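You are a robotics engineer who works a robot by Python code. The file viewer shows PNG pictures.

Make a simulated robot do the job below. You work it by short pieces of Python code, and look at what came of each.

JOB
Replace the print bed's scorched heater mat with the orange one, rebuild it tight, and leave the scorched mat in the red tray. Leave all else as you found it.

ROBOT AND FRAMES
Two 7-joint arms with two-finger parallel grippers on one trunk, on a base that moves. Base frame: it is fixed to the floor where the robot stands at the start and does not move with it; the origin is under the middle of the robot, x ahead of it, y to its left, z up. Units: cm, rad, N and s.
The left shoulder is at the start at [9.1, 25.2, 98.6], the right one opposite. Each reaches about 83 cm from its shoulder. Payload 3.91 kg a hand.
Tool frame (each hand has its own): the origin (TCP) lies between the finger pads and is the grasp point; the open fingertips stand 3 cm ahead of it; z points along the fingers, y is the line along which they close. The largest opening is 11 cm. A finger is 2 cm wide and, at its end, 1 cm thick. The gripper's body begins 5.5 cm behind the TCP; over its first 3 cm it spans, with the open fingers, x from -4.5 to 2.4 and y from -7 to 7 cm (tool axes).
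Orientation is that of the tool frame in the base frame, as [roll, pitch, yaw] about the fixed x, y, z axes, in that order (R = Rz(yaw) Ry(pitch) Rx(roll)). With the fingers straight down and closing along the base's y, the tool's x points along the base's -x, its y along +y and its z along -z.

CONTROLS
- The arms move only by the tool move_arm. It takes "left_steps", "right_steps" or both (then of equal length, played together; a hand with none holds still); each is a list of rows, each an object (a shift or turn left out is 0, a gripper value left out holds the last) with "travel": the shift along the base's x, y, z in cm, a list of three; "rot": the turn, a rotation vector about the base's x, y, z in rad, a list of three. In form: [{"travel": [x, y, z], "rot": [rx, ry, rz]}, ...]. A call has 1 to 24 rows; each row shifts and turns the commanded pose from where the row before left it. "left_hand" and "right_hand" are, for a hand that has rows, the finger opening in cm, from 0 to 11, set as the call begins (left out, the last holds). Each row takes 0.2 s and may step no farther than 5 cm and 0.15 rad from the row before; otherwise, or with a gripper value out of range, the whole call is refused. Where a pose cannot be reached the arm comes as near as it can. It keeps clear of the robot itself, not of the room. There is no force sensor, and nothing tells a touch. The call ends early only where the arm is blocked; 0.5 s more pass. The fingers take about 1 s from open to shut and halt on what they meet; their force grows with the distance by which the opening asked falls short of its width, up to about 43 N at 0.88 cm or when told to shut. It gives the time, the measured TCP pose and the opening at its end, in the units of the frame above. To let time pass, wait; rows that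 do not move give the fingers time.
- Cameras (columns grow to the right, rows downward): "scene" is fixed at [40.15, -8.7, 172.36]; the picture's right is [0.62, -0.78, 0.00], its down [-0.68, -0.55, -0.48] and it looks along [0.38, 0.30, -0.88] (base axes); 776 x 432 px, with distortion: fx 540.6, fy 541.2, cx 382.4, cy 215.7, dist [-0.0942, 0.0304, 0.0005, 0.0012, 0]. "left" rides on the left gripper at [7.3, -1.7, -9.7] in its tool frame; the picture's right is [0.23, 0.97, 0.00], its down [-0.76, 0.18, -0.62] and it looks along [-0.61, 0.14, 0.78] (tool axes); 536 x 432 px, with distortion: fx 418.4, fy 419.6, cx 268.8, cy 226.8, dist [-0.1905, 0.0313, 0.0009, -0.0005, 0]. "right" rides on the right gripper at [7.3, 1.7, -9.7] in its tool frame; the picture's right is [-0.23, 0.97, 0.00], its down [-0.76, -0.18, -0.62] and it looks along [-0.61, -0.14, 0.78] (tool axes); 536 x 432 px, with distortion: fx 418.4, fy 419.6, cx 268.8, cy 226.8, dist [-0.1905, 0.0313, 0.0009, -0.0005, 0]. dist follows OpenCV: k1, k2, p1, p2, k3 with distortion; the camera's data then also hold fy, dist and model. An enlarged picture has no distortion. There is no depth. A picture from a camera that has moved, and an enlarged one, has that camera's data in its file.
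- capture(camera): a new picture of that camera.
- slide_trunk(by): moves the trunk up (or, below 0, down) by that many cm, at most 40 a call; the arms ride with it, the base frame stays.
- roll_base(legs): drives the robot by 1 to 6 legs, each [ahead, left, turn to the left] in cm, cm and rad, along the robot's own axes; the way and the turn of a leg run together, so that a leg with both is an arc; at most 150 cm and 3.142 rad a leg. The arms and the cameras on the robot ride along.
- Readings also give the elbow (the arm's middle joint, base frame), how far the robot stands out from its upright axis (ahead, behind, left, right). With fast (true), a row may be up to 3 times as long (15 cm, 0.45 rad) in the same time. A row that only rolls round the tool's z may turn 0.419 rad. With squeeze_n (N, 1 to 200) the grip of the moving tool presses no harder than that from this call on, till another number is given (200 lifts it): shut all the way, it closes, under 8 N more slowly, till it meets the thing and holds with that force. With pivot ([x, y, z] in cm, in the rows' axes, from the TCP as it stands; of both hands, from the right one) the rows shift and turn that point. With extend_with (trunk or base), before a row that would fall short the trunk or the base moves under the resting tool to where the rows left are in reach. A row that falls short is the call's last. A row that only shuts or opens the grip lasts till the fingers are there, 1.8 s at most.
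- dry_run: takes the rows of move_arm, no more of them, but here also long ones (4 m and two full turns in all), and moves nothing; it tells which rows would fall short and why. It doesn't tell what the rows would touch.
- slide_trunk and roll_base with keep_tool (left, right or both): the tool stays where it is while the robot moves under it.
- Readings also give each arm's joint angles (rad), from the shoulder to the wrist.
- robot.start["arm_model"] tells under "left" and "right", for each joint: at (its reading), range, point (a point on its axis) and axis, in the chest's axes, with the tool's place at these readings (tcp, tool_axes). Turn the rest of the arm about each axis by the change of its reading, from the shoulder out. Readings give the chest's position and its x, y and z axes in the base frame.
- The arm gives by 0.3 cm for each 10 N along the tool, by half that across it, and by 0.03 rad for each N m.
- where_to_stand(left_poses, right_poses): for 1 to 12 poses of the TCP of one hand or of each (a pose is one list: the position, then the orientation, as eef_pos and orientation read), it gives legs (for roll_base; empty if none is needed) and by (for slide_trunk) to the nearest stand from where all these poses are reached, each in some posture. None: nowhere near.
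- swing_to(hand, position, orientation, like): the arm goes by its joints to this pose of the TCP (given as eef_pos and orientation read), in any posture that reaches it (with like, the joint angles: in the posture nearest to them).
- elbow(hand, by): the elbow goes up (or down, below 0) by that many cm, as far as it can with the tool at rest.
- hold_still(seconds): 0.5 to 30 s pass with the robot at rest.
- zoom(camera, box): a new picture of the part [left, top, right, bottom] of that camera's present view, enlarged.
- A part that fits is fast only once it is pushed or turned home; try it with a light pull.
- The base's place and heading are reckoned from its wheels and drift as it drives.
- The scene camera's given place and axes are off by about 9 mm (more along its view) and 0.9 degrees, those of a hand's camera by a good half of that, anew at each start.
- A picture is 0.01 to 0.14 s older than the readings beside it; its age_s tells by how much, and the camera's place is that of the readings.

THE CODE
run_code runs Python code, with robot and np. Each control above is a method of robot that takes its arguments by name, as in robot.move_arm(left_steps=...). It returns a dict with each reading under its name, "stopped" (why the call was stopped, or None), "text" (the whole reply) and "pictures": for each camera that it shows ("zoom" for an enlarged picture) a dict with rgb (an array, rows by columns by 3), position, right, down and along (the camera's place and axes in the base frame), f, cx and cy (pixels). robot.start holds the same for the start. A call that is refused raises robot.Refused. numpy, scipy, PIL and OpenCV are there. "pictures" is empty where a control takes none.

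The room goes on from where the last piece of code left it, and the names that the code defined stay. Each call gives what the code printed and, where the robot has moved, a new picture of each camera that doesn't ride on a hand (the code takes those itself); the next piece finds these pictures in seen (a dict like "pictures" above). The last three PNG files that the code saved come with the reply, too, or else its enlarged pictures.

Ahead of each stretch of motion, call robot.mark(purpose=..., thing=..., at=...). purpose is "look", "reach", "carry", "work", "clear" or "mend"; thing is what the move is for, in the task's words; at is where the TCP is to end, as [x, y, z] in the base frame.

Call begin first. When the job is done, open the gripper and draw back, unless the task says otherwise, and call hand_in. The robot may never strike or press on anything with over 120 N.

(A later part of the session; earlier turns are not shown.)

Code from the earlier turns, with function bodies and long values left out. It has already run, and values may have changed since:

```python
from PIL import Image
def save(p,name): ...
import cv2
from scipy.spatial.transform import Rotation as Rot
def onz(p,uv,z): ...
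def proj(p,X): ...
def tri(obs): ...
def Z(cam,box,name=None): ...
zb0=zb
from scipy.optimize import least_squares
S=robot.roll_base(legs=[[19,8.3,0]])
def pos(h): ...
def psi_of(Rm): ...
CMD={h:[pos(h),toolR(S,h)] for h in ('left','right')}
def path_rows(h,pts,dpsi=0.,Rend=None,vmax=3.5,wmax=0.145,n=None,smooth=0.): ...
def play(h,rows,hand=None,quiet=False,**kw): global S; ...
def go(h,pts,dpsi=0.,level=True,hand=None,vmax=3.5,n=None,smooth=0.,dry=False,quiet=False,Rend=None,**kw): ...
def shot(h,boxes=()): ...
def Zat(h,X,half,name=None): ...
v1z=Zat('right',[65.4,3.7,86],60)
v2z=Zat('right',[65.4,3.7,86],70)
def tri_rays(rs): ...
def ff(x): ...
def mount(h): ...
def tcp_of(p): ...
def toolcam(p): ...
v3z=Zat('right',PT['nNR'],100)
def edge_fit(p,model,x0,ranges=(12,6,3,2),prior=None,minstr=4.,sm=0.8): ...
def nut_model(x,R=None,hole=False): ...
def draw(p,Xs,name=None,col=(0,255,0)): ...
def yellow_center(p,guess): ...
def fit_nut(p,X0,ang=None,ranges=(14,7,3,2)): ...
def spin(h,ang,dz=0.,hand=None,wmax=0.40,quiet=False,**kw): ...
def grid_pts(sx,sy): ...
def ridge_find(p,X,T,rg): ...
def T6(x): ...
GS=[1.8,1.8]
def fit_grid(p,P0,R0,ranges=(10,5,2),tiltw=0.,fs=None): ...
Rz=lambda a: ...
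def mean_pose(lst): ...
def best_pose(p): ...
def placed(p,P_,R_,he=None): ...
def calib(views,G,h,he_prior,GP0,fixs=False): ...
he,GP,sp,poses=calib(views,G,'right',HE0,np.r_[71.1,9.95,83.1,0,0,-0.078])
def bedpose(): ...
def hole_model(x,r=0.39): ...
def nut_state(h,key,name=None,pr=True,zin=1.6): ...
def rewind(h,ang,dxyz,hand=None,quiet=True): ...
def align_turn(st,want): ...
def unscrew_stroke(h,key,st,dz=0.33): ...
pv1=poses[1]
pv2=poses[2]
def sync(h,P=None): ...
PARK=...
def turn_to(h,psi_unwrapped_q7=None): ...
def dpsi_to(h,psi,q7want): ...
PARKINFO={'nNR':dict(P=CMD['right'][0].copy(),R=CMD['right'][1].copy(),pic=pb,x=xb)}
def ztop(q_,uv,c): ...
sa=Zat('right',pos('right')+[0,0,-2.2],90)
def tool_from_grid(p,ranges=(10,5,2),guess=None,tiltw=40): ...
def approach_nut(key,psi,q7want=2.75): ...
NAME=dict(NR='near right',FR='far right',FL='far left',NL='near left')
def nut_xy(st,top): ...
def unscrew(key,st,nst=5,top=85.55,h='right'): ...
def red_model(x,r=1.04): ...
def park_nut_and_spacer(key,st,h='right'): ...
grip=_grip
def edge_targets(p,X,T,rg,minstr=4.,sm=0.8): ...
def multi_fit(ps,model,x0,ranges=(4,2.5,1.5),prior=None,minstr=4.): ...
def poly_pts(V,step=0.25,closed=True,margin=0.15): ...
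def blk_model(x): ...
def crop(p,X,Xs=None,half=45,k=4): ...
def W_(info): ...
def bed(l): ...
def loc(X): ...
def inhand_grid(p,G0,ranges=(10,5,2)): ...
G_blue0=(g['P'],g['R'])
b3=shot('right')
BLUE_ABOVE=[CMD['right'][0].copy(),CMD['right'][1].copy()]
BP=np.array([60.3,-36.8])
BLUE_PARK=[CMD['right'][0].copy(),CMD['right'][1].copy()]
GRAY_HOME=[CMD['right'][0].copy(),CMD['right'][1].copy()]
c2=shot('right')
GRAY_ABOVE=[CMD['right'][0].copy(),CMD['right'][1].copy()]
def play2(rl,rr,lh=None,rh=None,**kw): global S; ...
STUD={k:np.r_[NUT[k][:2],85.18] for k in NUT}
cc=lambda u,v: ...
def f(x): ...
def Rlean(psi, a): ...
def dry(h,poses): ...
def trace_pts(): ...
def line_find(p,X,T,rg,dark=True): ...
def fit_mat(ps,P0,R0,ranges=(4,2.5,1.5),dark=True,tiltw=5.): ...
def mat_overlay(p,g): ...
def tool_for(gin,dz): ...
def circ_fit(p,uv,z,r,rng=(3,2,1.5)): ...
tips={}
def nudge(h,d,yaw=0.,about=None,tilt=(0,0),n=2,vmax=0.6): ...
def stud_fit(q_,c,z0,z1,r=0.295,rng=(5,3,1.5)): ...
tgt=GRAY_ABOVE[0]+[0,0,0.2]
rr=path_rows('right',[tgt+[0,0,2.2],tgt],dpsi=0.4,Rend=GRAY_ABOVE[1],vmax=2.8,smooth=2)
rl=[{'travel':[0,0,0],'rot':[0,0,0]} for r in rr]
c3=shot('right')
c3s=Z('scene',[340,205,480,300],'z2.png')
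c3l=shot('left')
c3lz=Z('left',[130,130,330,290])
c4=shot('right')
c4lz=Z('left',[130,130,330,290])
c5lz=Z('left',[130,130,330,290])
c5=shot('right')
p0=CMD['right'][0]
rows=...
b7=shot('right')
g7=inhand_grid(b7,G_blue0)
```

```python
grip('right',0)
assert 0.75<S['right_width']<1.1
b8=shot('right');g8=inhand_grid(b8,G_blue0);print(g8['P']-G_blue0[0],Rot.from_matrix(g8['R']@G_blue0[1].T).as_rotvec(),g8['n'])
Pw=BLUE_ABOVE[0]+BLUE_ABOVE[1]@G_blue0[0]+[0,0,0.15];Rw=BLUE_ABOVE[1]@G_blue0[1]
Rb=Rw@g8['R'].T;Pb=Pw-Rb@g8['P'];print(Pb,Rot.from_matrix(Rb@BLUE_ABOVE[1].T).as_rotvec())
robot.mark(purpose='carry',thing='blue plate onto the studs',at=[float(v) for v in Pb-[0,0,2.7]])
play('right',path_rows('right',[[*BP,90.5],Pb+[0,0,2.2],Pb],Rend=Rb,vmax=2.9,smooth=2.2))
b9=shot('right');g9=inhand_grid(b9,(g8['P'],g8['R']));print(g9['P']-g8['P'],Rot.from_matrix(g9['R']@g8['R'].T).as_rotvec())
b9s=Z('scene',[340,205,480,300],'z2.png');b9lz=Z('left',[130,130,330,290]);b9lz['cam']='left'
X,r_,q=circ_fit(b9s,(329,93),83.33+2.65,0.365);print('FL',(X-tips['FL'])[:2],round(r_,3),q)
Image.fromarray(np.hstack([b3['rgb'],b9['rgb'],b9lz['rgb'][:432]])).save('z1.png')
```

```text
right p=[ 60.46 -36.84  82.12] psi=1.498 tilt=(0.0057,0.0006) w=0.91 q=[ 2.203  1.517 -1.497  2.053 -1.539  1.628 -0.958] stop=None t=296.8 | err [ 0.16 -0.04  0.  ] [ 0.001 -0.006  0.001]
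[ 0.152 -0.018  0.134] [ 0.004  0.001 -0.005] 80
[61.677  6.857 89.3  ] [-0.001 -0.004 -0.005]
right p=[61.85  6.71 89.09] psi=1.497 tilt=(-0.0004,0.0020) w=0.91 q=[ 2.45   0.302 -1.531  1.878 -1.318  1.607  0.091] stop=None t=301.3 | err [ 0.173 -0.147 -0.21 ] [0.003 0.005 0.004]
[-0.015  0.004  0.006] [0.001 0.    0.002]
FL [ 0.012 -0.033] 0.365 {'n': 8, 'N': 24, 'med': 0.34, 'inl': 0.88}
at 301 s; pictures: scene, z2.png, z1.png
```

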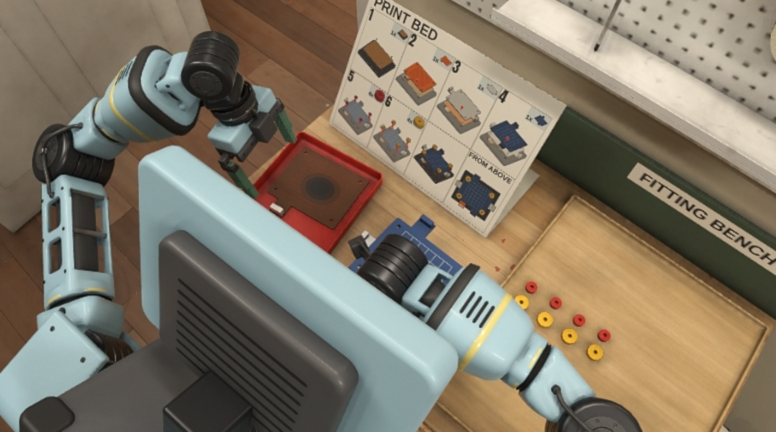

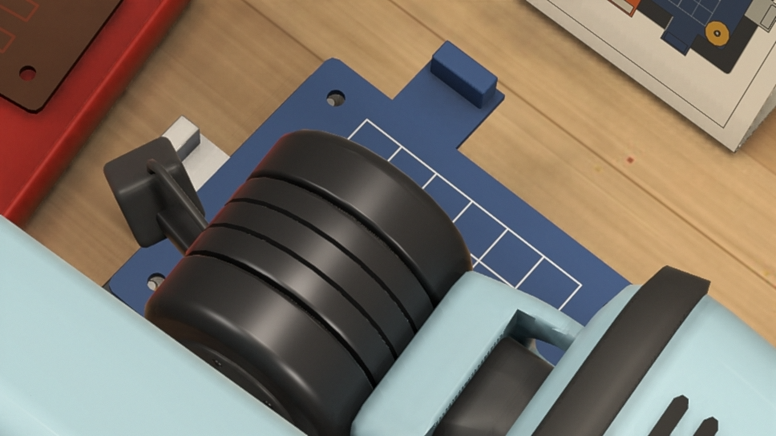

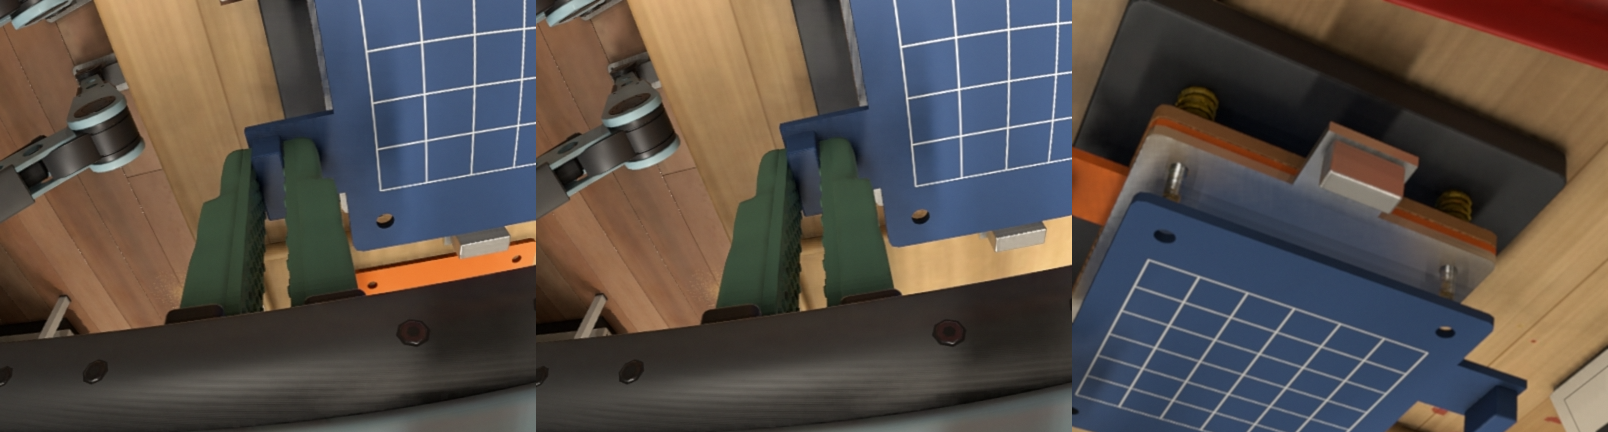

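```python
c5lz['cam']='left'
PLv=mean_pose([best_pose(c3l),tuple(CMD['left'])])
def LV(p): p['cam']='left';return placed(p,*PLv)
tl={}
for k,uv in dict(NL=(96,215),FL=(373,313)).items():
    tl[k],r_,q=circ_fit(LV(c5lz),uv,85.18,0.2,(2,1.5));print('left tip',k,tl[k],STUD[k],q)
def hole_offsets(ps_,pl_,us,ul,z):
    out={}
    for k in us:
        a,_,qa=circ_fit(ps_,us[k],z,0.362);b,_,qb=circ_fit(LV(pl_),ul[k],z,0.362)
        da=a-ps_['position'];db=b-LV(pl_)['position']
        X,res=tri_rays([(a-tips[k],da/np.linalg.norm(da)),(b-tl[k],db/np.linalg.norm(db))]);out[k]=X
        print(k,'hole top minus stud tip',X,res,qa['n'],qb['n'])
    return out
print('grey');hole_offsets(c3s,c3lz,dict(FL=(330,92),NL=(150,276)),dict(FL=(372,338),NL=(89,240)),86.06)
print('blue');off=hole_offsets(b9s,b9lz,dict(FL=(336,98),NL=(156,281)),dict(FL=(373,331),NL=(92,236)),85.85)
```

```text
left tip NL [66.473 17.164 85.18 ] [66.256 17.057 85.18 ] {'n': 17, 'N': 24, 'med': 0.33, 'inl': 0.76}
left tip FL [76.763 16.571 85.18 ] [76.647 16.317 85.18 ] {'n': 22, 'N': 24, 'med': 0.19, 'inl': 0.91}
grey
FL hole top minus stud tip [-0.012 -0.049  1.083] [0.032, 0.032] 24 24
NL hole top minus stud tip [-0.023 -0.039  1.006] [0.022, 0.022] 24 24
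blue
FL hole top minus stud tip [ 0.075 -0.263  0.682] [0.045, 0.045] 24 22
NL hole top minus stud tip [ 0.062 -0.285  0.672] [0.02, 0.02] 20 24
at 301 s; pictures: none, as the robot has not moved
```

```python
nudge('right',[-0.07,0.25,0])
b10s=Z('scene',[340,205,480,300],'z2.png');b10lz=Z('left',[130,130,330,290],'z1.png')
us={k:proj(b10s,tips[k]+[0,0,0.68])[0] for k in ('FL','NL')};ul={k:proj(LV(b10lz),tl[k]+[0,0,0.68])[0] for k in ('FL','NL')}
off=hole_offsets(b10s,b10lz,us,ul,85.85)
```

```text
right p=[61.82  7.   89.1 ] psi=1.495 tilt=(-0.0004,0.0020) w=0.91 q=[ 2.449  0.293 -1.531  1.874 -1.318  1.606  0.096] stop=None t=302.1 | err [ 0.213 -0.107 -0.2  ] [0.003 0.005 0.002]
FL hole top minus stud tip [0.012 0.061 0.751] [0.032, 0.032] 24 20
NL hole top minus stud tip [-0.026  0.034  0.714] [0.007, 0.007] 23 24
at 302 s; pictures: scene, z2.png, z1.png
```

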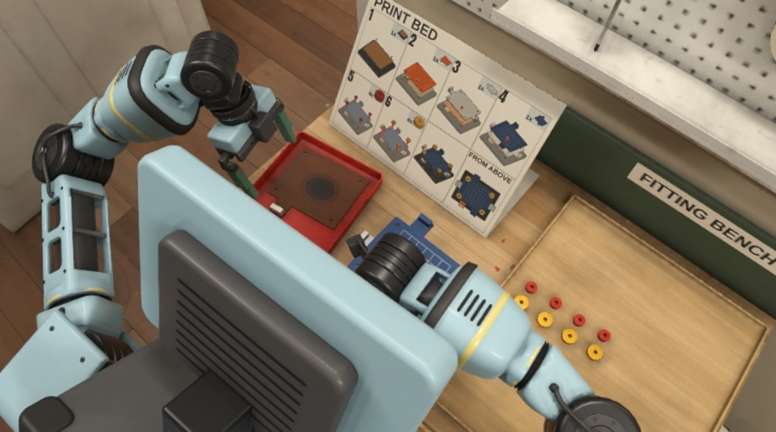

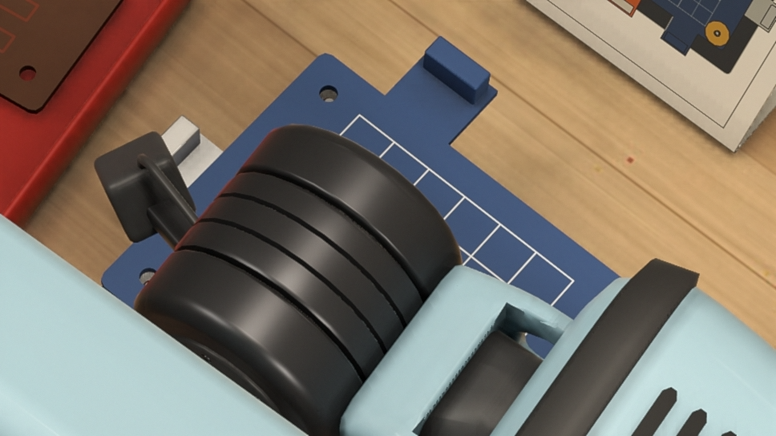

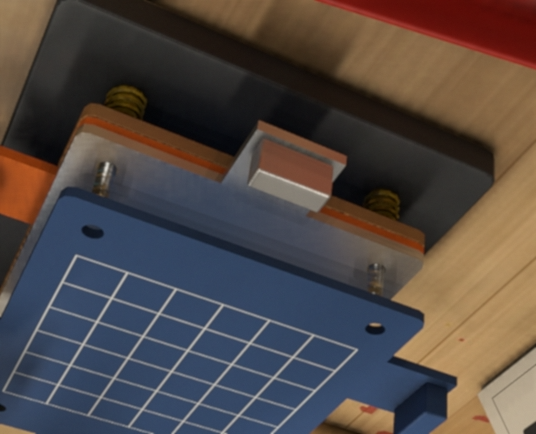

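```python
go('right',CMD['right'][0]-[0,0.05,1.15],level=False,vmax=0.35)
b11=shot('right');b11lz=Z('left',[130,130,330,290]);Z('scene',[340,205,480,300],'z2.png')
g=inhand_grid(b11,(g8['P'],g8['R']));print(g['P']-g8['P'],Rot.from_matrix(g['R']@g8['R'].T).as_rotvec())
Image.fromarray(np.hstack([b11['rgb'],b11lz['rgb'][:432]])).save('z1.png')
```

```text
right p=[61.68  7.03 88.04] psi=1.495 tilt=(-0.0004,0.0020) w=0.91 q=[ 2.433  0.295 -1.545  1.885 -1.339  1.592  0.101] stop=None t=303.3 | err [ 0.073 -0.027 -0.11 ] [0.003 0.005 0.002]
[-0.025  0.008 -0.002] [0.    0.    0.003]
at 303 s; pictures: scene, z2.png, z1.png
```

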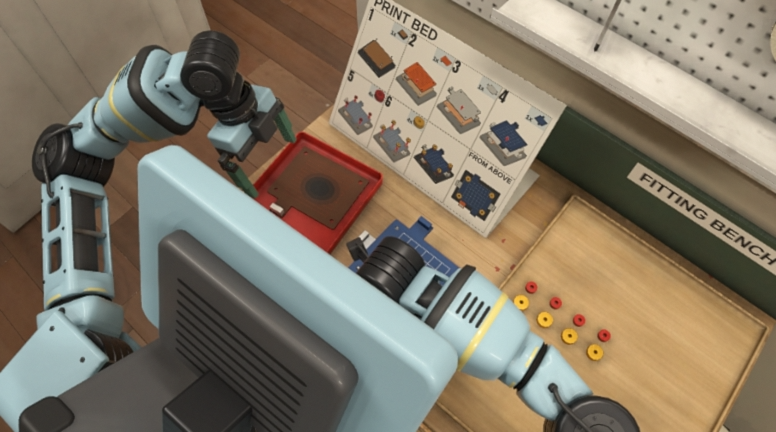

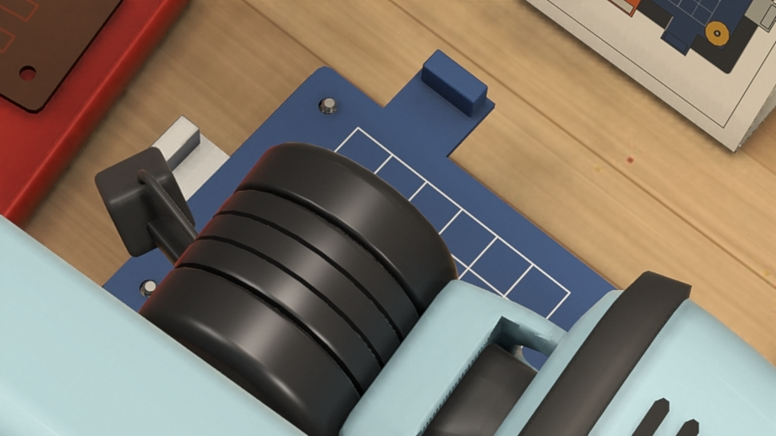

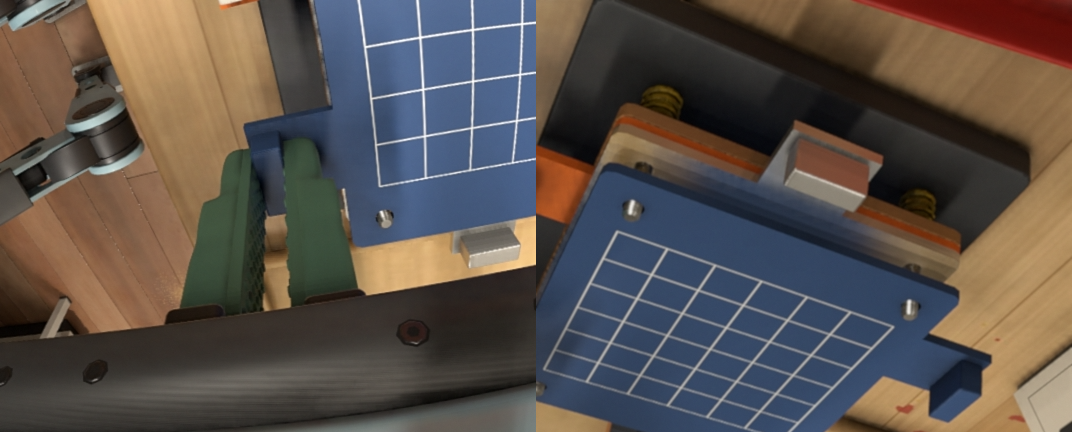

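```python
go('right',CMD['right'][0]-[0,0,1.45],level=False,vmax=0.6)
robot.mark(purpose='clear',thing='blue plate',at=[61.6,7,91])
grip('right',3.2,quiet=True)
b12=shot('right');g=inhand_grid(b12,(g8['P'],g8['R']));print(g['P']-g8['P'],Rot.from_matrix(g['R']@g8['R'].T).as_rotvec())
def goto_part(key,z,hand,psi=None,q7want=0.5,h='right',top=91.5):
    I=PARKINFO[key];P=np.r_[I['P'][:2],z];psi=psi_of(I['R']) if psi is None else psi
    p0=CMD[h][0]
    return go(h,[[p0[0],p0[1],top],[*P[:2],87.5],P],dpsi=dpsi_to(h,psi,q7want),smooth=2.5,vmax=3.1,hand=hand)
robot.mark(purpose='reach',thing='red spacer',at=[84.3,-9,81.65])
goto_part('sNR',81.65,3.5)
zb1=Z('scene',[325,205,490,365],'z2.png')
g_a=fit_grid(zb0,np.array([71.9,11.0,83.35]),Rz(-0.05),(8,4,2),tiltw=0)
def grid_shift(p,g_a):
    X,T=grid_pts(*GS);x=np.zeros(3)
    pose=lambda x:(g_a['P']+np.r_[x[:2],0],Rz(x[2])@g_a['R'])
    for rg in (5,2):
        P_,R_=pose(x);ok,tg,nn=ridge_find(p,X@R_.T+P_,T@R_.T,rg)
        s=least_squares(lambda y:np.sum((proj(p,X[ok]@pose(y)[1].T+pose(y)[0])-tg[ok])*nn[ok],1),x,loss='soft_l1',f_scale=.4);x=s.x
    return x,int(ok.sum()),float(np.median(np.abs(s.fun)))
print(g_a['P'],g_a['n'],g_a['med'],grid_shift(zb0,g_a),grid_shift(zb1,g_a))
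def spacer_in_tool(p,z0,x0=0.):
    tc=toolcam(p)
    def model(y):
        X,T=red_model(y,1.04);return X,T
    x,q=edge_fit(tc,model,np.array([x0,0,z0]),(9,5,2.5,1.5),prior=lambda y:[(y[2]-z0)/0.05],minstr=2.5)
    return x,q
s1=Zat('right',pos('right')+[0,0,-2.2],90);x,q=spacer_in_tool(s1,2.3);print(x,q)
xr,qr=spacer_in_tool(sa,2.36);print('at removal',xr,qr)
Image.fromarray(np.hstack([draw(toolcam(s1),red_model(x)[0]),draw(toolcam(sa),red_model(xr)[0])])).save('z1.png')
```

```text
right p=[61.71  6.95 86.59] psi=1.497 tilt=(0.0066,0.0005) w=0.91 q=[ 2.41   0.298 -1.562  1.902 -1.372  1.571  0.11 ] stop=None t=304.4 | err [ 0.103 -0.107 -0.11 ] [ 0.002 -0.002  0.004]
[-0.014  0.047 -0.106] [ 0.    -0.     0.002]
right p=[84.37 -9.28 81.48] psi=0.094 tilt=(0.0037,0.0030) w=3.52 q=[ 2.316  0.408 -1.695  1.14  -1.45   1.534  0.632] stop=None t=308.0 | err [ 0.07 -0.28 -0.17] [ 0.003 -0.004  0.002]
[71.678 10.883 84.239] 243 0.09923645289717381 (array([ 0.,  0., -0.]), 243, 0.09924943192454048) (array([0.059, 0.06 , 0.002]), 234, 0.10242121335528023)
[ 0.081 -0.036  2.259] {'n': 26, 'N': 48, 'med': 0.61, 'inl': 0.77}
at removal [-0.213 -0.041  2.538] {'n': 37, 'N': 48, 'med': 0.42, 'inl': 0.7}
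at 308 s; pictures: scene, z2.png, z1.png
```

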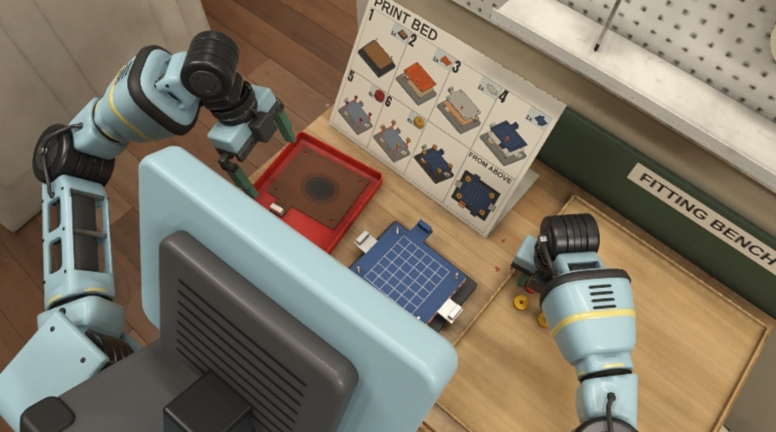

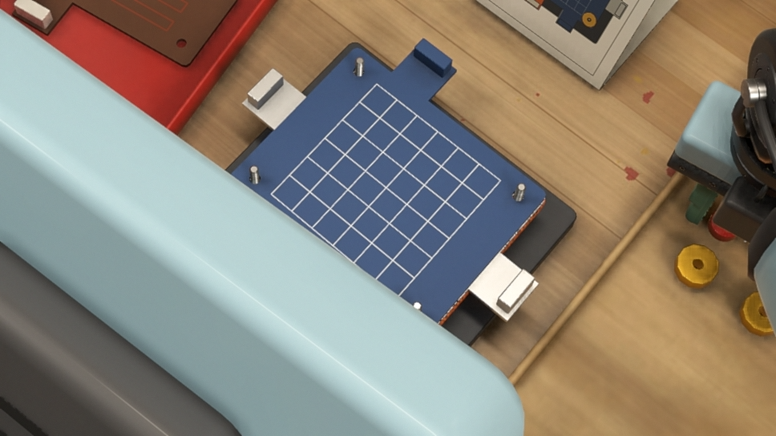

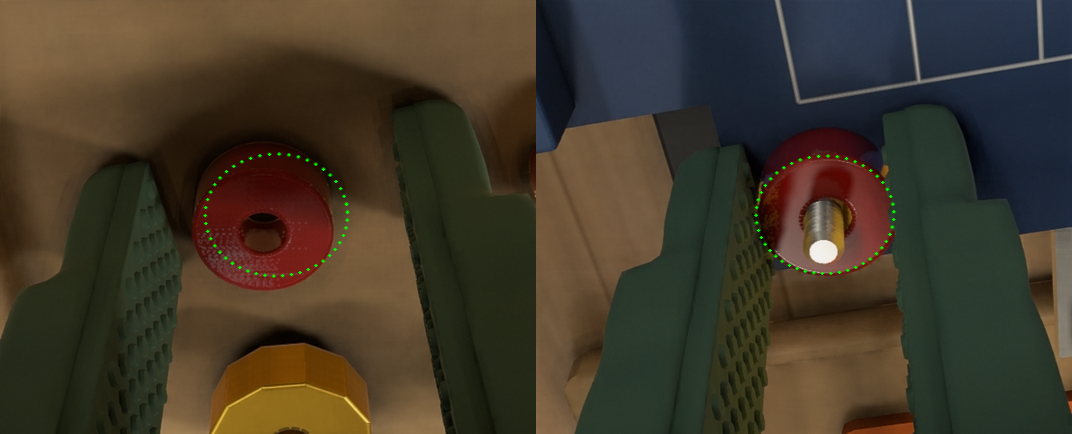

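```python
GP_old=GP.copy();sh=grid_shift(zb1,g_a)[0]
GP=GP_old+np.array([sh[0],sh[1],0,0,0,sh[2]])
def redmap(p):
    im=p['rgb'].astype(float)+3
    s=np.clip((im[...,0]/(im[...,1]+1)-1.9)/1.2,0,1)*255
    q=dict(p);q['rgb']=np.repeat(s[...,None],3,2);return q
SR,SH=1.04,0.95
def cyl_model(y,cam,r=SR,H=SH,span=1.15,up=-1):
    v=np.array(y[:2])-cam[:2];a0=np.arctan2(v[1],v[0]);a=np.r_[a0+np.linspace(-span,span,22),a0+np.pi+np.linspace(-span,span,22)]
    X=np.stack([y[0]+r*np.cos(a),y[1]+r*np.sin(a),y[2]+np.r_[np.zeros(22),np.full(22,-up*H)]],1)
    return X,np.stack([-np.sin(a),np.cos(a),0*a],1)
def spacer_in_tool(p,z0,zs=0.05,free=False):
    tc=toolcam(p);rm=redmap(tc);m=(rm['rgb'][...,0]>128).astype(np.uint8)
    m=cv2.morphologyEx(m,cv2.MORPH_CLOSE,np.ones((9,9),np.uint8));n,lab,stt,cen=cv2.connectedComponentsWithStats(m)
    uv0=proj(tc,[0,0,z0+.45])[0];c=[i for i in range(1,n) if stt[i,4]>1500]
    i=min(c,key=lambda i:np.linalg.norm(cen[i]-uv0));bb_=stt[i];X0=onz(tc,(bb_[0]+bb_[2]/2,bb_[1]+bb_[3]/2),z0+.45)
    if free:
        return edge_fit(rm,lambda y:cyl_model(y,tc['position'],y[3],y[4]),np.r_[X0[:2],z0,SR,SH],(8,4,2),prior=lambda y:[(y[2]-z0)/0.005],minstr=10)
    return edge_fit(rm,lambda y:cyl_model(y,tc['position'],SR,SH),np.r_[X0[:2],z0],(8,4,2),prior=lambda y:[(y[2]-z0)/zs],minstr=10)
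ims=[]
for k in ('FR','FL','NL'):
    I=PARKINFO['stud'+k];z0=I['P'][2]-84.25;x,q=spacer_in_tool(I['pic'],z0,free=True);print(k,x,q,'world',I['P']+I['R']@x[:3],STUD[k])
ims.append(draw(toolcam(I['pic']),cyl_model(x,toolcam(I['pic'])['position'],x[3],x[4])[0]))
for nm,p,z0 in (('parked',PARKINFO['sNR']['pic'],2.5),('now',s1,2.2),('sa',sa,2.35)):
    x,q=spacer_in_tool(p,z0,0.3);print(nm,x,q);ims.append(draw(toolcam(p),cyl_model(x,toolcam(p)['position'])[0]))
Image.fromarray(np.hstack([i[60:340,140:420] for i in ims])).save('z1.png')
```

```text
FR [-0.107  0.045  2.296  1.027  0.907] {'n': 44, 'N': 44, 'med': 0.14, 'inl': 0.95} world [75.633  2.662 84.25 ] [75.693  2.81  85.18 ]
FL [-0.102  0.064  2.31   1.033  0.848] {'n': 39, 'N': 44, 'med': 0.2, 'inl': 0.79} world [76.635 16.235 84.25 ] [76.647 16.317 85.18 ]
NL [-0.045  0.126  2.405  0.996  0.953] {'n': 41, 'N': 44, 'med': 0.19, 'inl': 0.95} world [66.255 16.994 84.251] [66.256 17.057 85.18 ]
parked [-0.294 -0.022  2.792] {'n': 43, 'N': 44, 'med': 0.23, 'inl': 1.0}
now [-0.325 -0.33   2.525] {'n': 43, 'N': 44, 'med': 0.17, 'inl': 1.0}
sa [-0.392 -0.054  2.793] {'n': 41, 'N': 44, 'med': 0.28, 'inl': 0.93}
at 308 s; pictures: z1.png
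```

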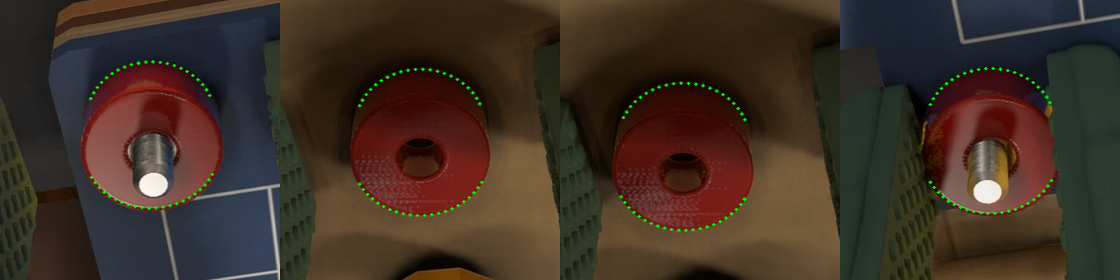

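```python
lz=Z('left',[110,150,330,330]);lz['cam']='left';sz=Z('scene',[345,210,475,330])
def in_bed(p,P0,R0,ranges=(8,4,2)):
    g=fit_grid(p,P0,R0,ranges,tiltw=0);Pg,Rg=bedpose();A_=Rg@g['R'].T
    q=dict(p);q['position']=Pg+A_@(np.array(p['position'])-g['P'])
    for k in ('right','down','along'): q[k]=A_@np.array(p[k])
    return q,g
lq,gl=in_bed(LV(lz),GP[:3]+[0.15,0.15,0],Rz(GP[5]));sq,gsn=in_bed(sz,g_a['P']+[0.06,0.06,0],g_a['R'])
print(gl['n'],gl['med'],gl['P'],Rot.from_matrix(gl['R']).as_rotvec(),gsn['n'],gsn['med'])
iml=lq['rgb'].copy();ims_=sq['rgb'].copy();TIP={}
for k in STUD:
    a,ra,qa=circ_fit(sq,proj(sq,STUD[k]+[0,-0.03,0.1])[0],85.28,0.2,(4,2,1.5));b,rb,qb=circ_fit(lq,proj(lq,STUD[k]+[0,-0.03,0.1])[0],85.28,0.2,(4,2,1.5))
    X,res=tri([(sq,proj(sq,a)[0]),(lq,proj(lq,b)[0])]);TIP[k]=X;print(k,X,res,STUD[k],qa['n'],qb['n'],round(ra,2),round(rb,2))
    iml=draw(dict(lq,rgb=iml),b[None]);ims_=draw(dict(sq,rgb=ims_),a[None])
Image.fromarray(iml).save('z1.png');Image.fromarray(ims_).save('z2.png')
print(tri([(placed(v1z,*pv1),(276,254)),(placed(v2z,*pv2),(297.5,231)),(placed(v3z,*poses[3]),(285.5,226.5))]))
```

```text
249 0.10484272390079619 [71.189 10.08  83.553] [ 0.001 -0.003 -0.062] 234 0.12268880003801623
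NR [65.272  3.475 85.132] [0.0, 0.0] [65.28  3.49 85.18] 24 23 0.19 0.19
FR [75.652  2.711 85.123] [0.008, 0.008] [75.693  2.81  85.18 ] 24 19 0.19 0.16
FL [76.641 16.259 85.114] [0.002, 0.002] [76.647 16.317 85.18 ] 23 23 0.2 0.19
NL [66.267 17.033 85.116] [0.003, 0.003] [66.256 17.057 85.18 ] 24 23 0.19 0.19
(array([65.261,  3.444, 85.7  ]), [0.021, 0.013, 0.009])
at 308 s; pictures: z1.png, z2.png
```

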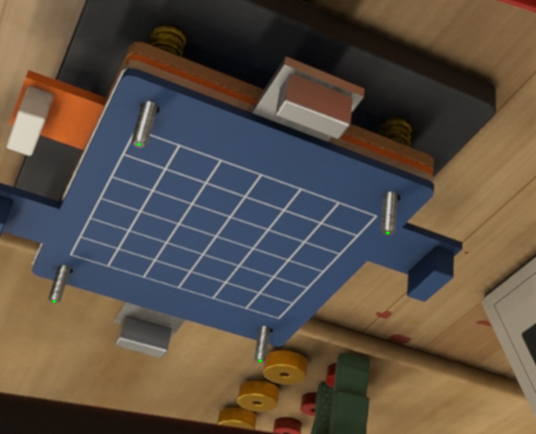

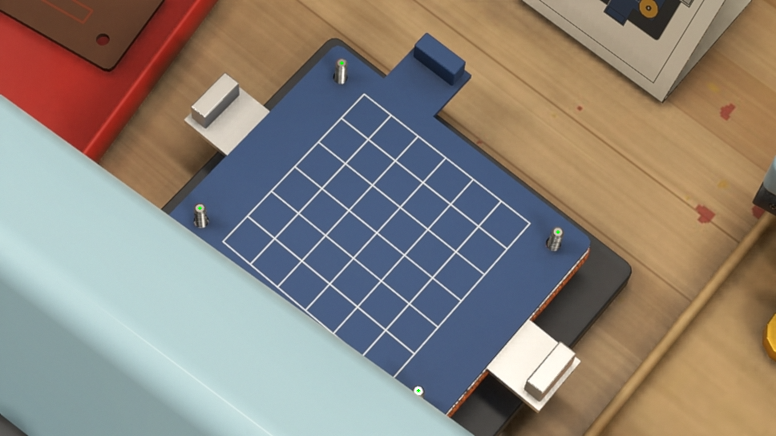

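```python
SR,SH=1.02,0.9
for k in ('FR','FL','NL'):
    I=PARKINFO['stud'+k];z0=I['P'][2]-84.3;x,q=spacer_in_tool(I['pic'],z0,1.0);print(k,z0,x,q)
CMD['right'][0]=np.array([84.36,-9.29,81.5])
def pick_spacer(pz=None,h='right'):
    pz=Zat(h,pos(h)+[0,0,-2.2],90) if pz is None else pz
    z0=CMD[h][0][2]-79.33
    x,q=spacer_in_tool(pz,z0,0.08);d=CMD[h][1]@np.r_[x[:2],0];print('spacer before grip',x,q)
    assert np.linalg.norm(d)<0.6 and q['inl']>0.7
    if np.linalg.norm(d)<0.15: d=d*0
    play(h,[{'travel':[float(d[0]),float(d[1]),0.],'rot':[0,0,0]}],hand=0,quiet=True)
    assert 1.8<S[h+'_width']<2.2,S[h+'_width']
    return x[2]
def over_stud(key,ztool,gap,dpsi=0.,h='right'):
    """ztool: tool z of the part's underside"""
    c=TIP[key];p0=CMD[h][0];P=np.r_[c[:2],c[2]+gap+ztool]
    go(h,[[p0[0],p0[1],90.0],[*c[:2],91.0],P],dpsi=dpsi,smooth=2.5,vmax=3.0)
def spacer_offset(key,zt,h='right',name='z1.png'):
    p=shot(h);pz=Zat(h,pos(h)+[0,0,-2.2],90)
    P_,R_,g=tool_from_grid(p,guess=tuple(CMD[h]))
    x,q=spacer_in_tool(pz,zt,0.03)
    bot=P_+R_@(x+[0,0,SH]);off=bot-TIP[key]
    print(key,'tool',P_,'grid n',g['n'],'in hand',x,q['inl'],'underside minus tip',off)
    lzz=Z('left',[110,150,330,330])
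    Image.fromarray(np.hstack([p['rgb'],draw(toolcam(pz),cyl_model(x,toolcam(pz)['position'])[0])[:432],lzz['rgb'][:432]])).save(name)
    return off,P_
zt_=pick_spacer(s1)
robot.mark(purpose='carry',thing='red spacer onto the near right stud',at=[65.27,3.47,86.5])
over_stud('NR',zt_+SH,0.5)
off,P_=spacer_offset('NR',zt_)
```

```text
FR 2.2462894380243057 [-0.056  0.055  2.214] {'n': 44, 'N': 44, 'med': 0.15, 'inl': 0.98}
FL 2.2597673106847367 [-0.092  0.064  2.27 ] {'n': 41, 'N': 44, 'med': 0.15, 'inl': 0.9}
NL 2.354502725579337 [-0.112  0.114  2.54 ] {'n': 41, 'N': 44, 'med': 0.21, 'inl': 0.98}
spacer before grip [-0.127 -0.282  2.218] {'n': 43, 'N': 44, 'med': 0.17, 'inl': 1.0}
right p=[65.39  3.65 88.77] psi=0.092 tilt=(0.0001,-0.0006) w=1.96 q=[ 2.484  0.375 -1.614  1.826 -1.309  1.566  1.353] stop=None t=311.4 | err [0.118 0.175 0.02 ] [-0.001 -0.     0.   ]
NR tool [65.331  3.77  88.917] grid n 127 in hand [-0.117  0.027  2.237] 0.92 underside minus tip [-0.057  0.246  0.648]
at 311 s; pictures: scene, z1.png
```

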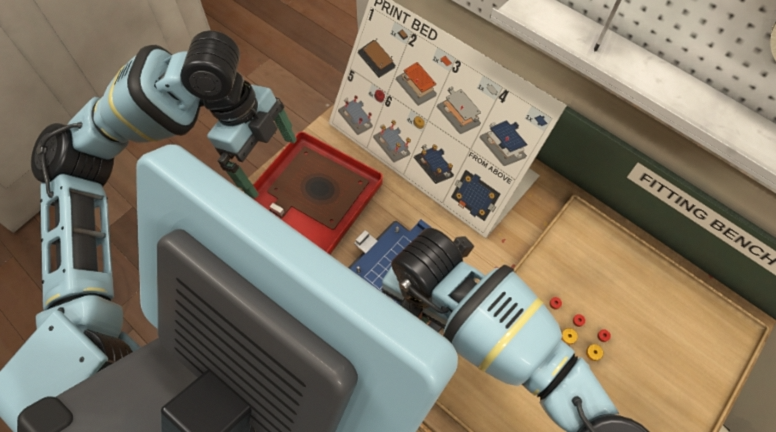

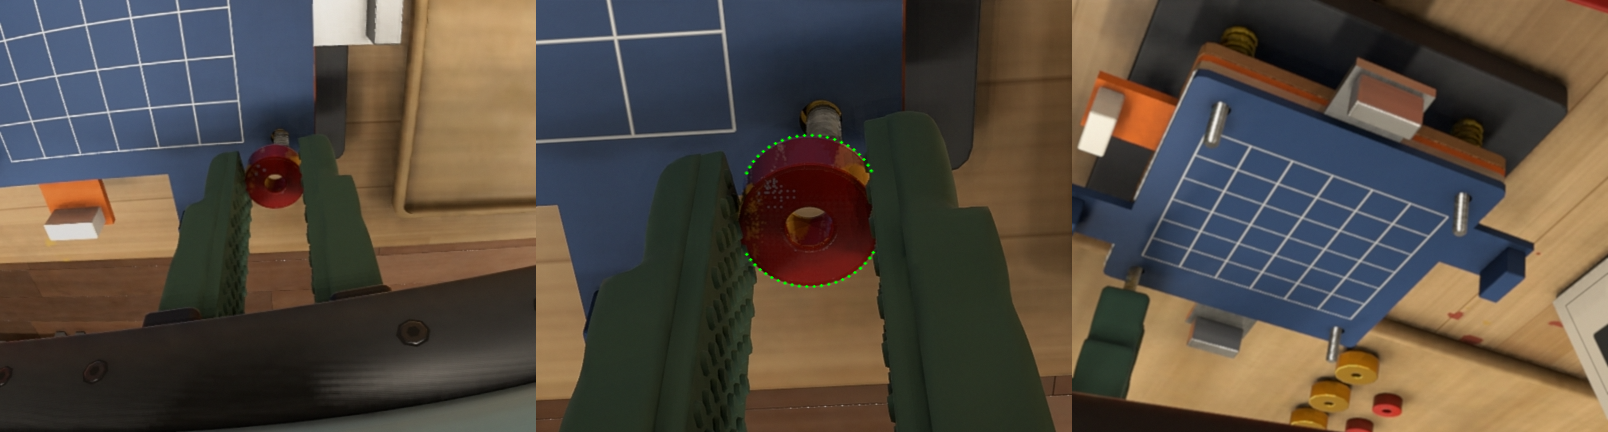

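```python
CMD['right'][0]=P_.copy()
nudge('right',[-off[0],-off[1],0.25-off[2]])
off,P_=spacer_offset('NR',zt_)
```

```text
right p=[65.37  3.44 88.31] psi=0.094 tilt=(0.0001,-0.0006) w=1.96 q=[ 2.477  0.384 -1.618  1.833 -1.318  1.56   1.351] stop=None t=312.0 | err [-0.019 -0.083 -0.209] [-0.001 -0.     0.002]
NR tool [65.402  3.484 88.423] grid n 119 in hand [-0.118  0.026  2.238] 0.92 underside minus tip [ 0.015 -0.04   0.153]
at 312 s; pictures: scene, z1.png
```

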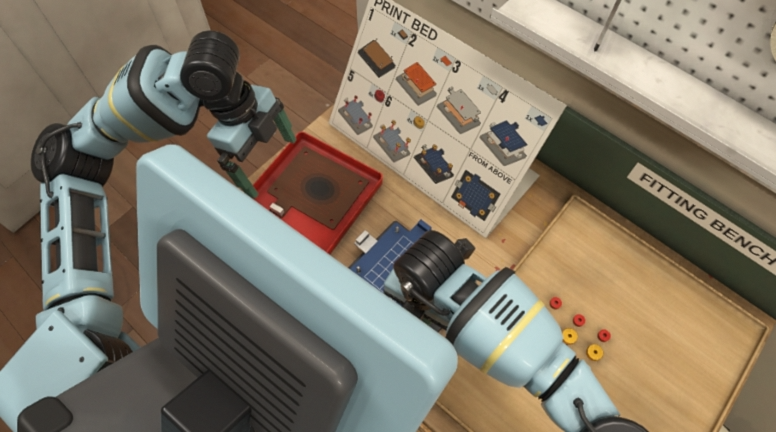

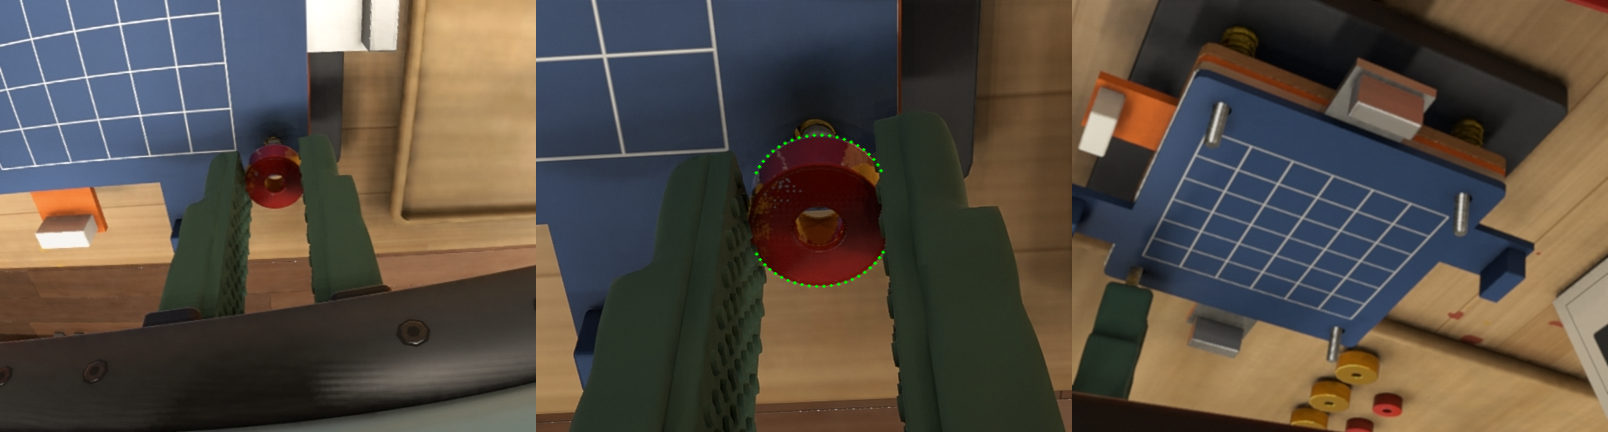

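```python
def seat_spacer(key,off,P_,zt,h='right'):
    CMD[h][0]=P_.copy()
    d=np.r_[-off[:2]*0.6,-(off[2]+TIP[key][2]-83.38-0.1)]
    go(h,[P_+[d[0],d[1],-0.1],P_+d],level=False,vmax=0.45,quiet=True)
    o,P2=spacer_offset(key,zt)
    assert o[2]<-1.35,'not down'
    robot.mark(purpose='clear',thing='red spacer',at=[*TIP[key][:2],91])
    grip(h,3.5,quiet=True)
    p=shot(h);P3,_,g=tool_from_grid(p,guess=tuple(CMD[h]));CMD[h][0]=CMD[h][0]+0.7*(P3-CMD[h][0])
    save(Zat(h,pos(h)+[0,0,-2.2],90),'z2.png')
seat_spacer('NR',off,P_,zt_)
```

```text
NR tool [65.407  3.49  86.624] grid n 106 in hand [-0.06   0.037  2.158] 0.9 underside minus tip [ 0.083 -0.037 -1.565]
at 314 s; pictures: scene, z1.png, z2.png
```

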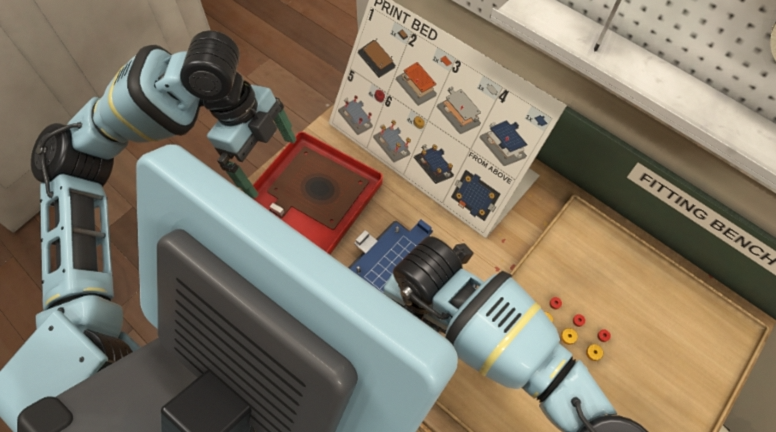

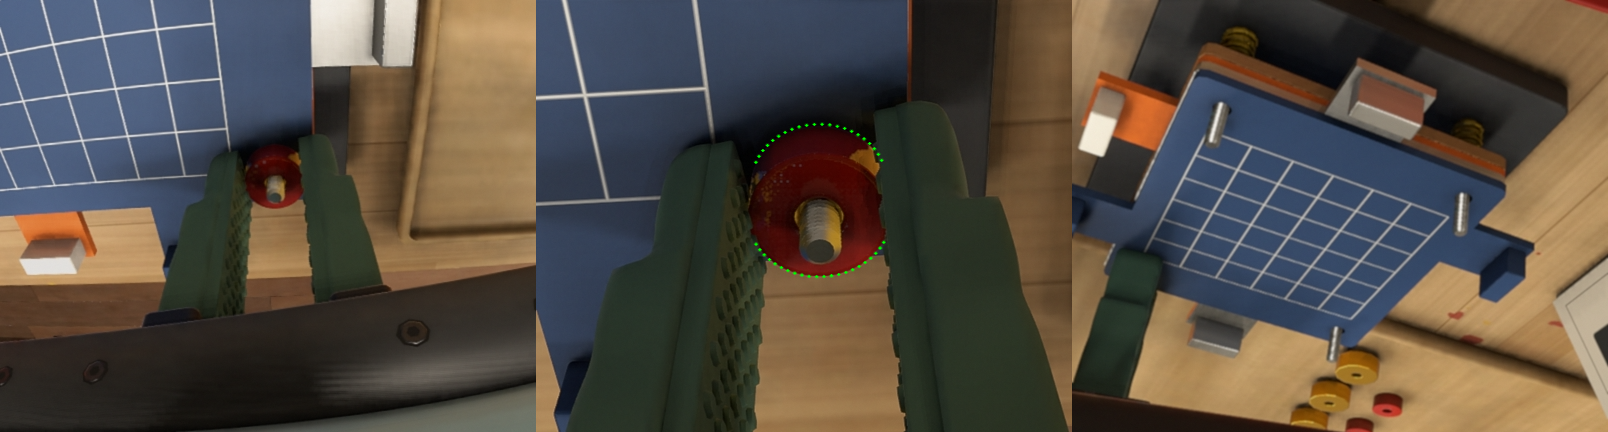

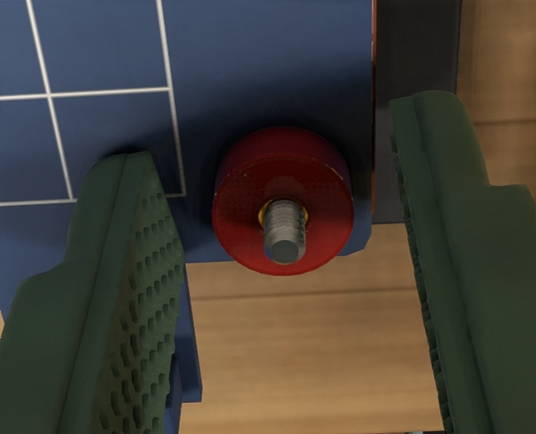

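```python
def fetch_spacer(key,h='right'):
    robot.mark(purpose='reach',thing='red spacer',at=[*PARK['s'+key],81.65])
    goto_part('s'+key,81.65,3.5,top=90.5)
    p=shot(h);zt=(best_pose(p)[0][2]*2+CMD[h][0][2])/3
    pz=Zat(h,pos(h)+[0,0,-2.2],90)
    x,q=spacer_in_tool(pz,zt-79.33,0.08);d=CMD[h][1]@np.r_[x[:2],0];print('spacer before grip',x,q)
    assert np.linalg.norm(d)<0.6 and q['inl']>0.7
    if np.linalg.norm(d)<0.2: d=d*0
    play(h,[{'travel':[float(d[0]),float(d[1]),0.],'rot':[0,0,0]}],hand=0,quiet=True)
    assert 1.8<S[h+'_width']<2.2,S[h+'_width']
    robot.mark(purpose='carry',thing='red spacer onto the '+NAME[key]+' stud',at=[*TIP[key][:2],86.6])
    over_stud(key,x[2]+SH,0.5)
    off,P_=spacer_offset(key,x[2])
    if np.linalg.norm(off[:2])>0.09:
        CMD[h][0]=P_.copy();nudge(h,[-off[0]*.9,-off[1]*.9,0.25-off[2]]);off,P_=spacer_offset(key,x[2])
    return off,P_,x[2]
off,P_,zt_=fetch_spacer('FR')
```

```text
right p=[ 84.32 -14.01  81.71] psi=0.094 tilt=(0.0001,-0.0006) w=3.46 q=[ 2.309  0.504 -1.702  1.168 -1.457  1.531  0.564] stop=None t=317.1 | err [ 0.02 -0.01  0.06] [-0.001 -0.     0.002]
spacer before grip [0.019 0.047 2.445] {'n': 44, 'N': 44, 'med': 0.12, 'inl': 0.98}
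right p=[75.66  2.82 88.97] psi=0.094 tilt=(0.0001,-0.0006) w=1.96 q=[ 2.435  0.288 -1.63   1.407 -1.356  1.614  1.026] stop=None t=320.5 | err [0.008 0.109 0.001] [-0.001 -0.     0.002]
FR tool [75.649  2.757 88.985] grid n 173 in hand [0.045 0.022 2.276] 0.97 underside minus tip [0.039 0.022 0.685]
at 320 s; pictures: scene, z1.png
```

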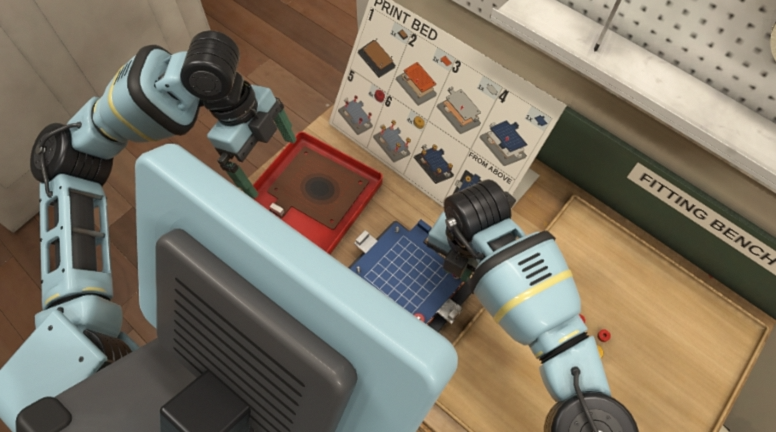

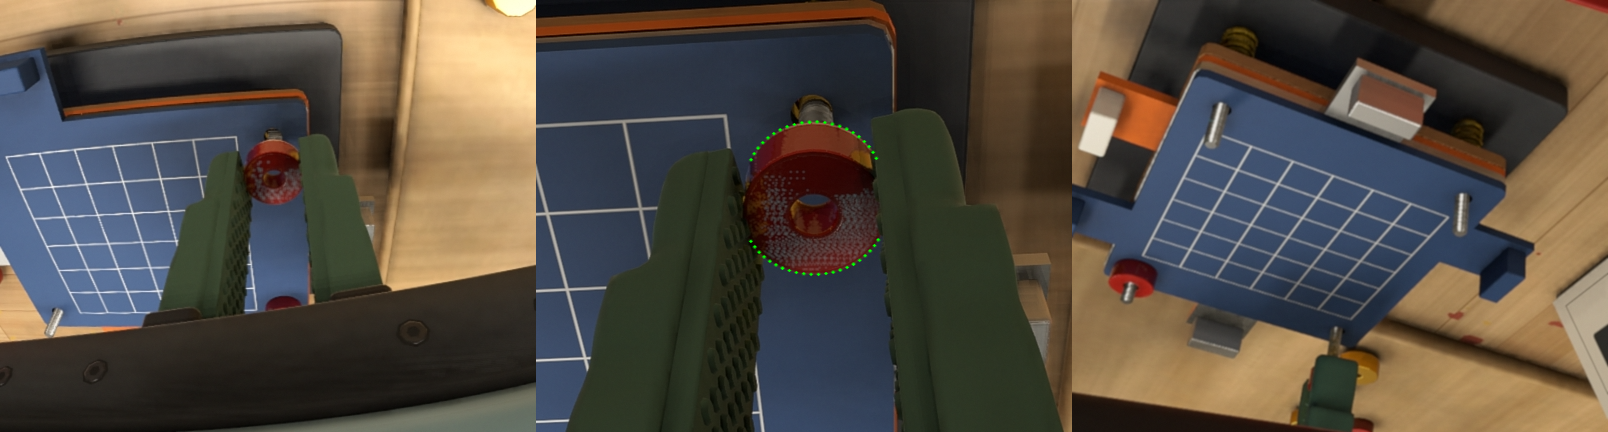

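```python
seat_spacer('FR',off,P_,zt_)
off,P_,zt_=fetch_spacer('FL')
```

```text
FR tool [75.624  2.71  86.671] grid n 143 in hand [0.157 0.051 2.116] 0.85 underside minus tip [ 0.133 -0.041 -1.469]
right p=[ 84.12 -19.05  81.61] psi=0.094 tilt=(-0.0001,0.0016) w=3.48 q=[ 2.309  0.593 -1.705  1.171 -1.463  1.534  0.476] stop=None t=325.6 | err [-0.18 -0.05 -0.04] [0.002 0.    0.002]
spacer before grip [-0.262  0.025  2.262] {'n': 43, 'N': 44, 'med': 0.08, 'inl': 0.98}
right p=[76.56 16.21 88.89] psi=0.094 tilt=(0.0020,-0.0004) w=1.98 q=[ 2.424 -0.14  -1.623  0.935 -1.351  1.632  0.984] stop=None t=330.2 | err [-0.081 -0.049  0.114] [-0.    -0.002  0.002]
FL tool [76.58  16.265 88.744] grid n 139 in hand [-0.03   0.03   2.259] 0.93 underside minus tip [-0.083 -0.032  0.471]
at 330 s; pictures: scene, z2.png, z1.png
```

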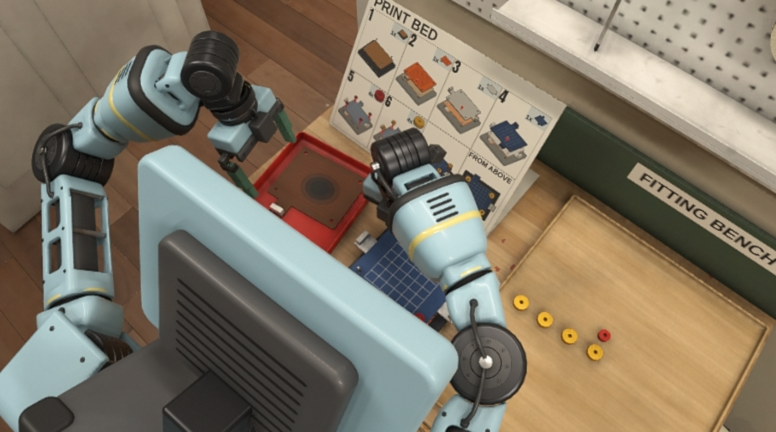

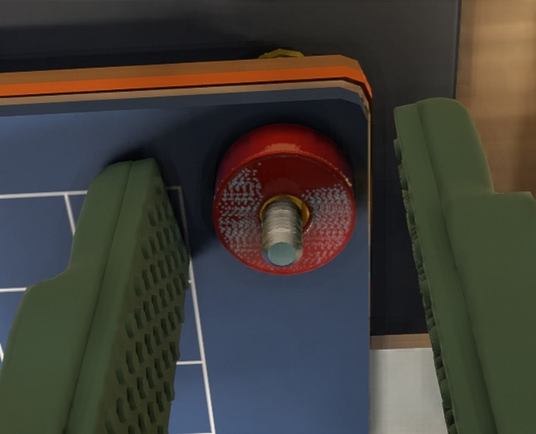

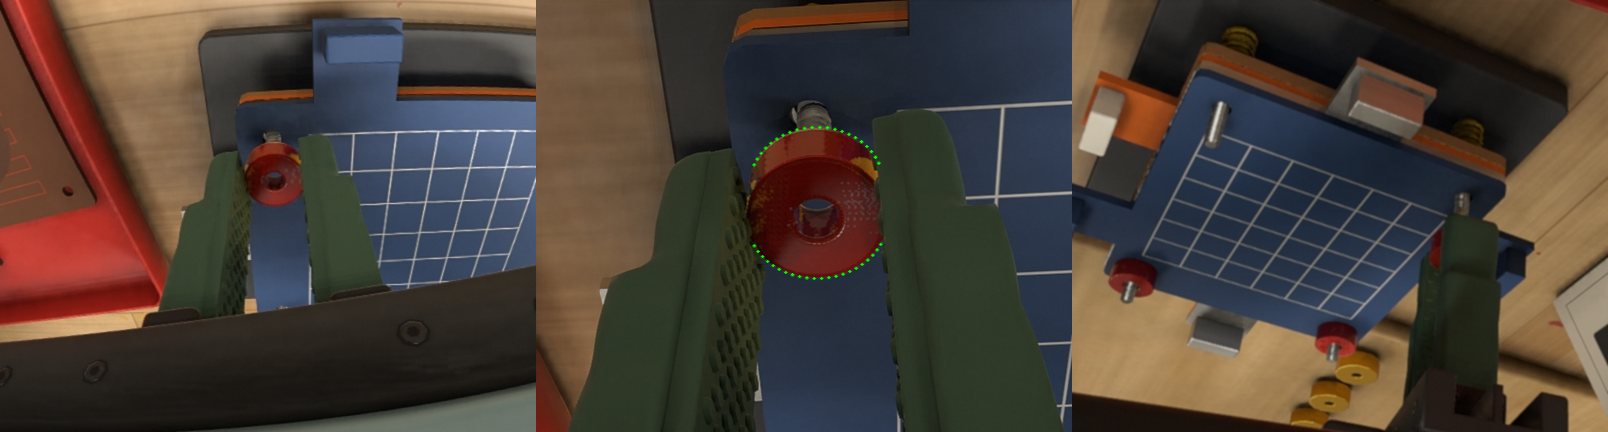

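```python
seat_spacer('FL',off,P_,zt_)
off,P_,zt_=fetch_spacer('NL')
```

```text
FL tool [76.687 16.262 86.629] grid n 92 in hand [-0.015  0.031  2.24 ] 0.93 underside minus tip [ 0.041 -0.037 -1.625]
right p=[ 84.34 -23.95  81.7 ] psi=0.094 tilt=(0.0001,-0.0006) w=3.45 q=[ 2.304  0.67  -1.693  1.141 -1.477  1.548  0.375] stop=None t=336.0 | err [0.04 0.05 0.05] [-0.001 -0.     0.002]
spacer before grip [-0.064 -0.045  2.355] {'n': 43, 'N': 44, 'med': 0.1, 'inl': 1.0}
right p=[66.32 17.04 88.98] psi=0.094 tilt=(0.0001,-0.0006) w=1.97 q=[ 2.491 -0.028 -1.621  1.424 -1.285  1.557  1.353] stop=None t=340.8 | err [0.053 0.007 0.109] [-0.001 -0.     0.002]
NL tool [66.333 17.122 88.981] grid n 102 in hand [-0.075  0.024  2.361] 0.94 underside minus tip [-0.013  0.046  0.604]
at 341 s; pictures: scene, z2.png, z1.png
```

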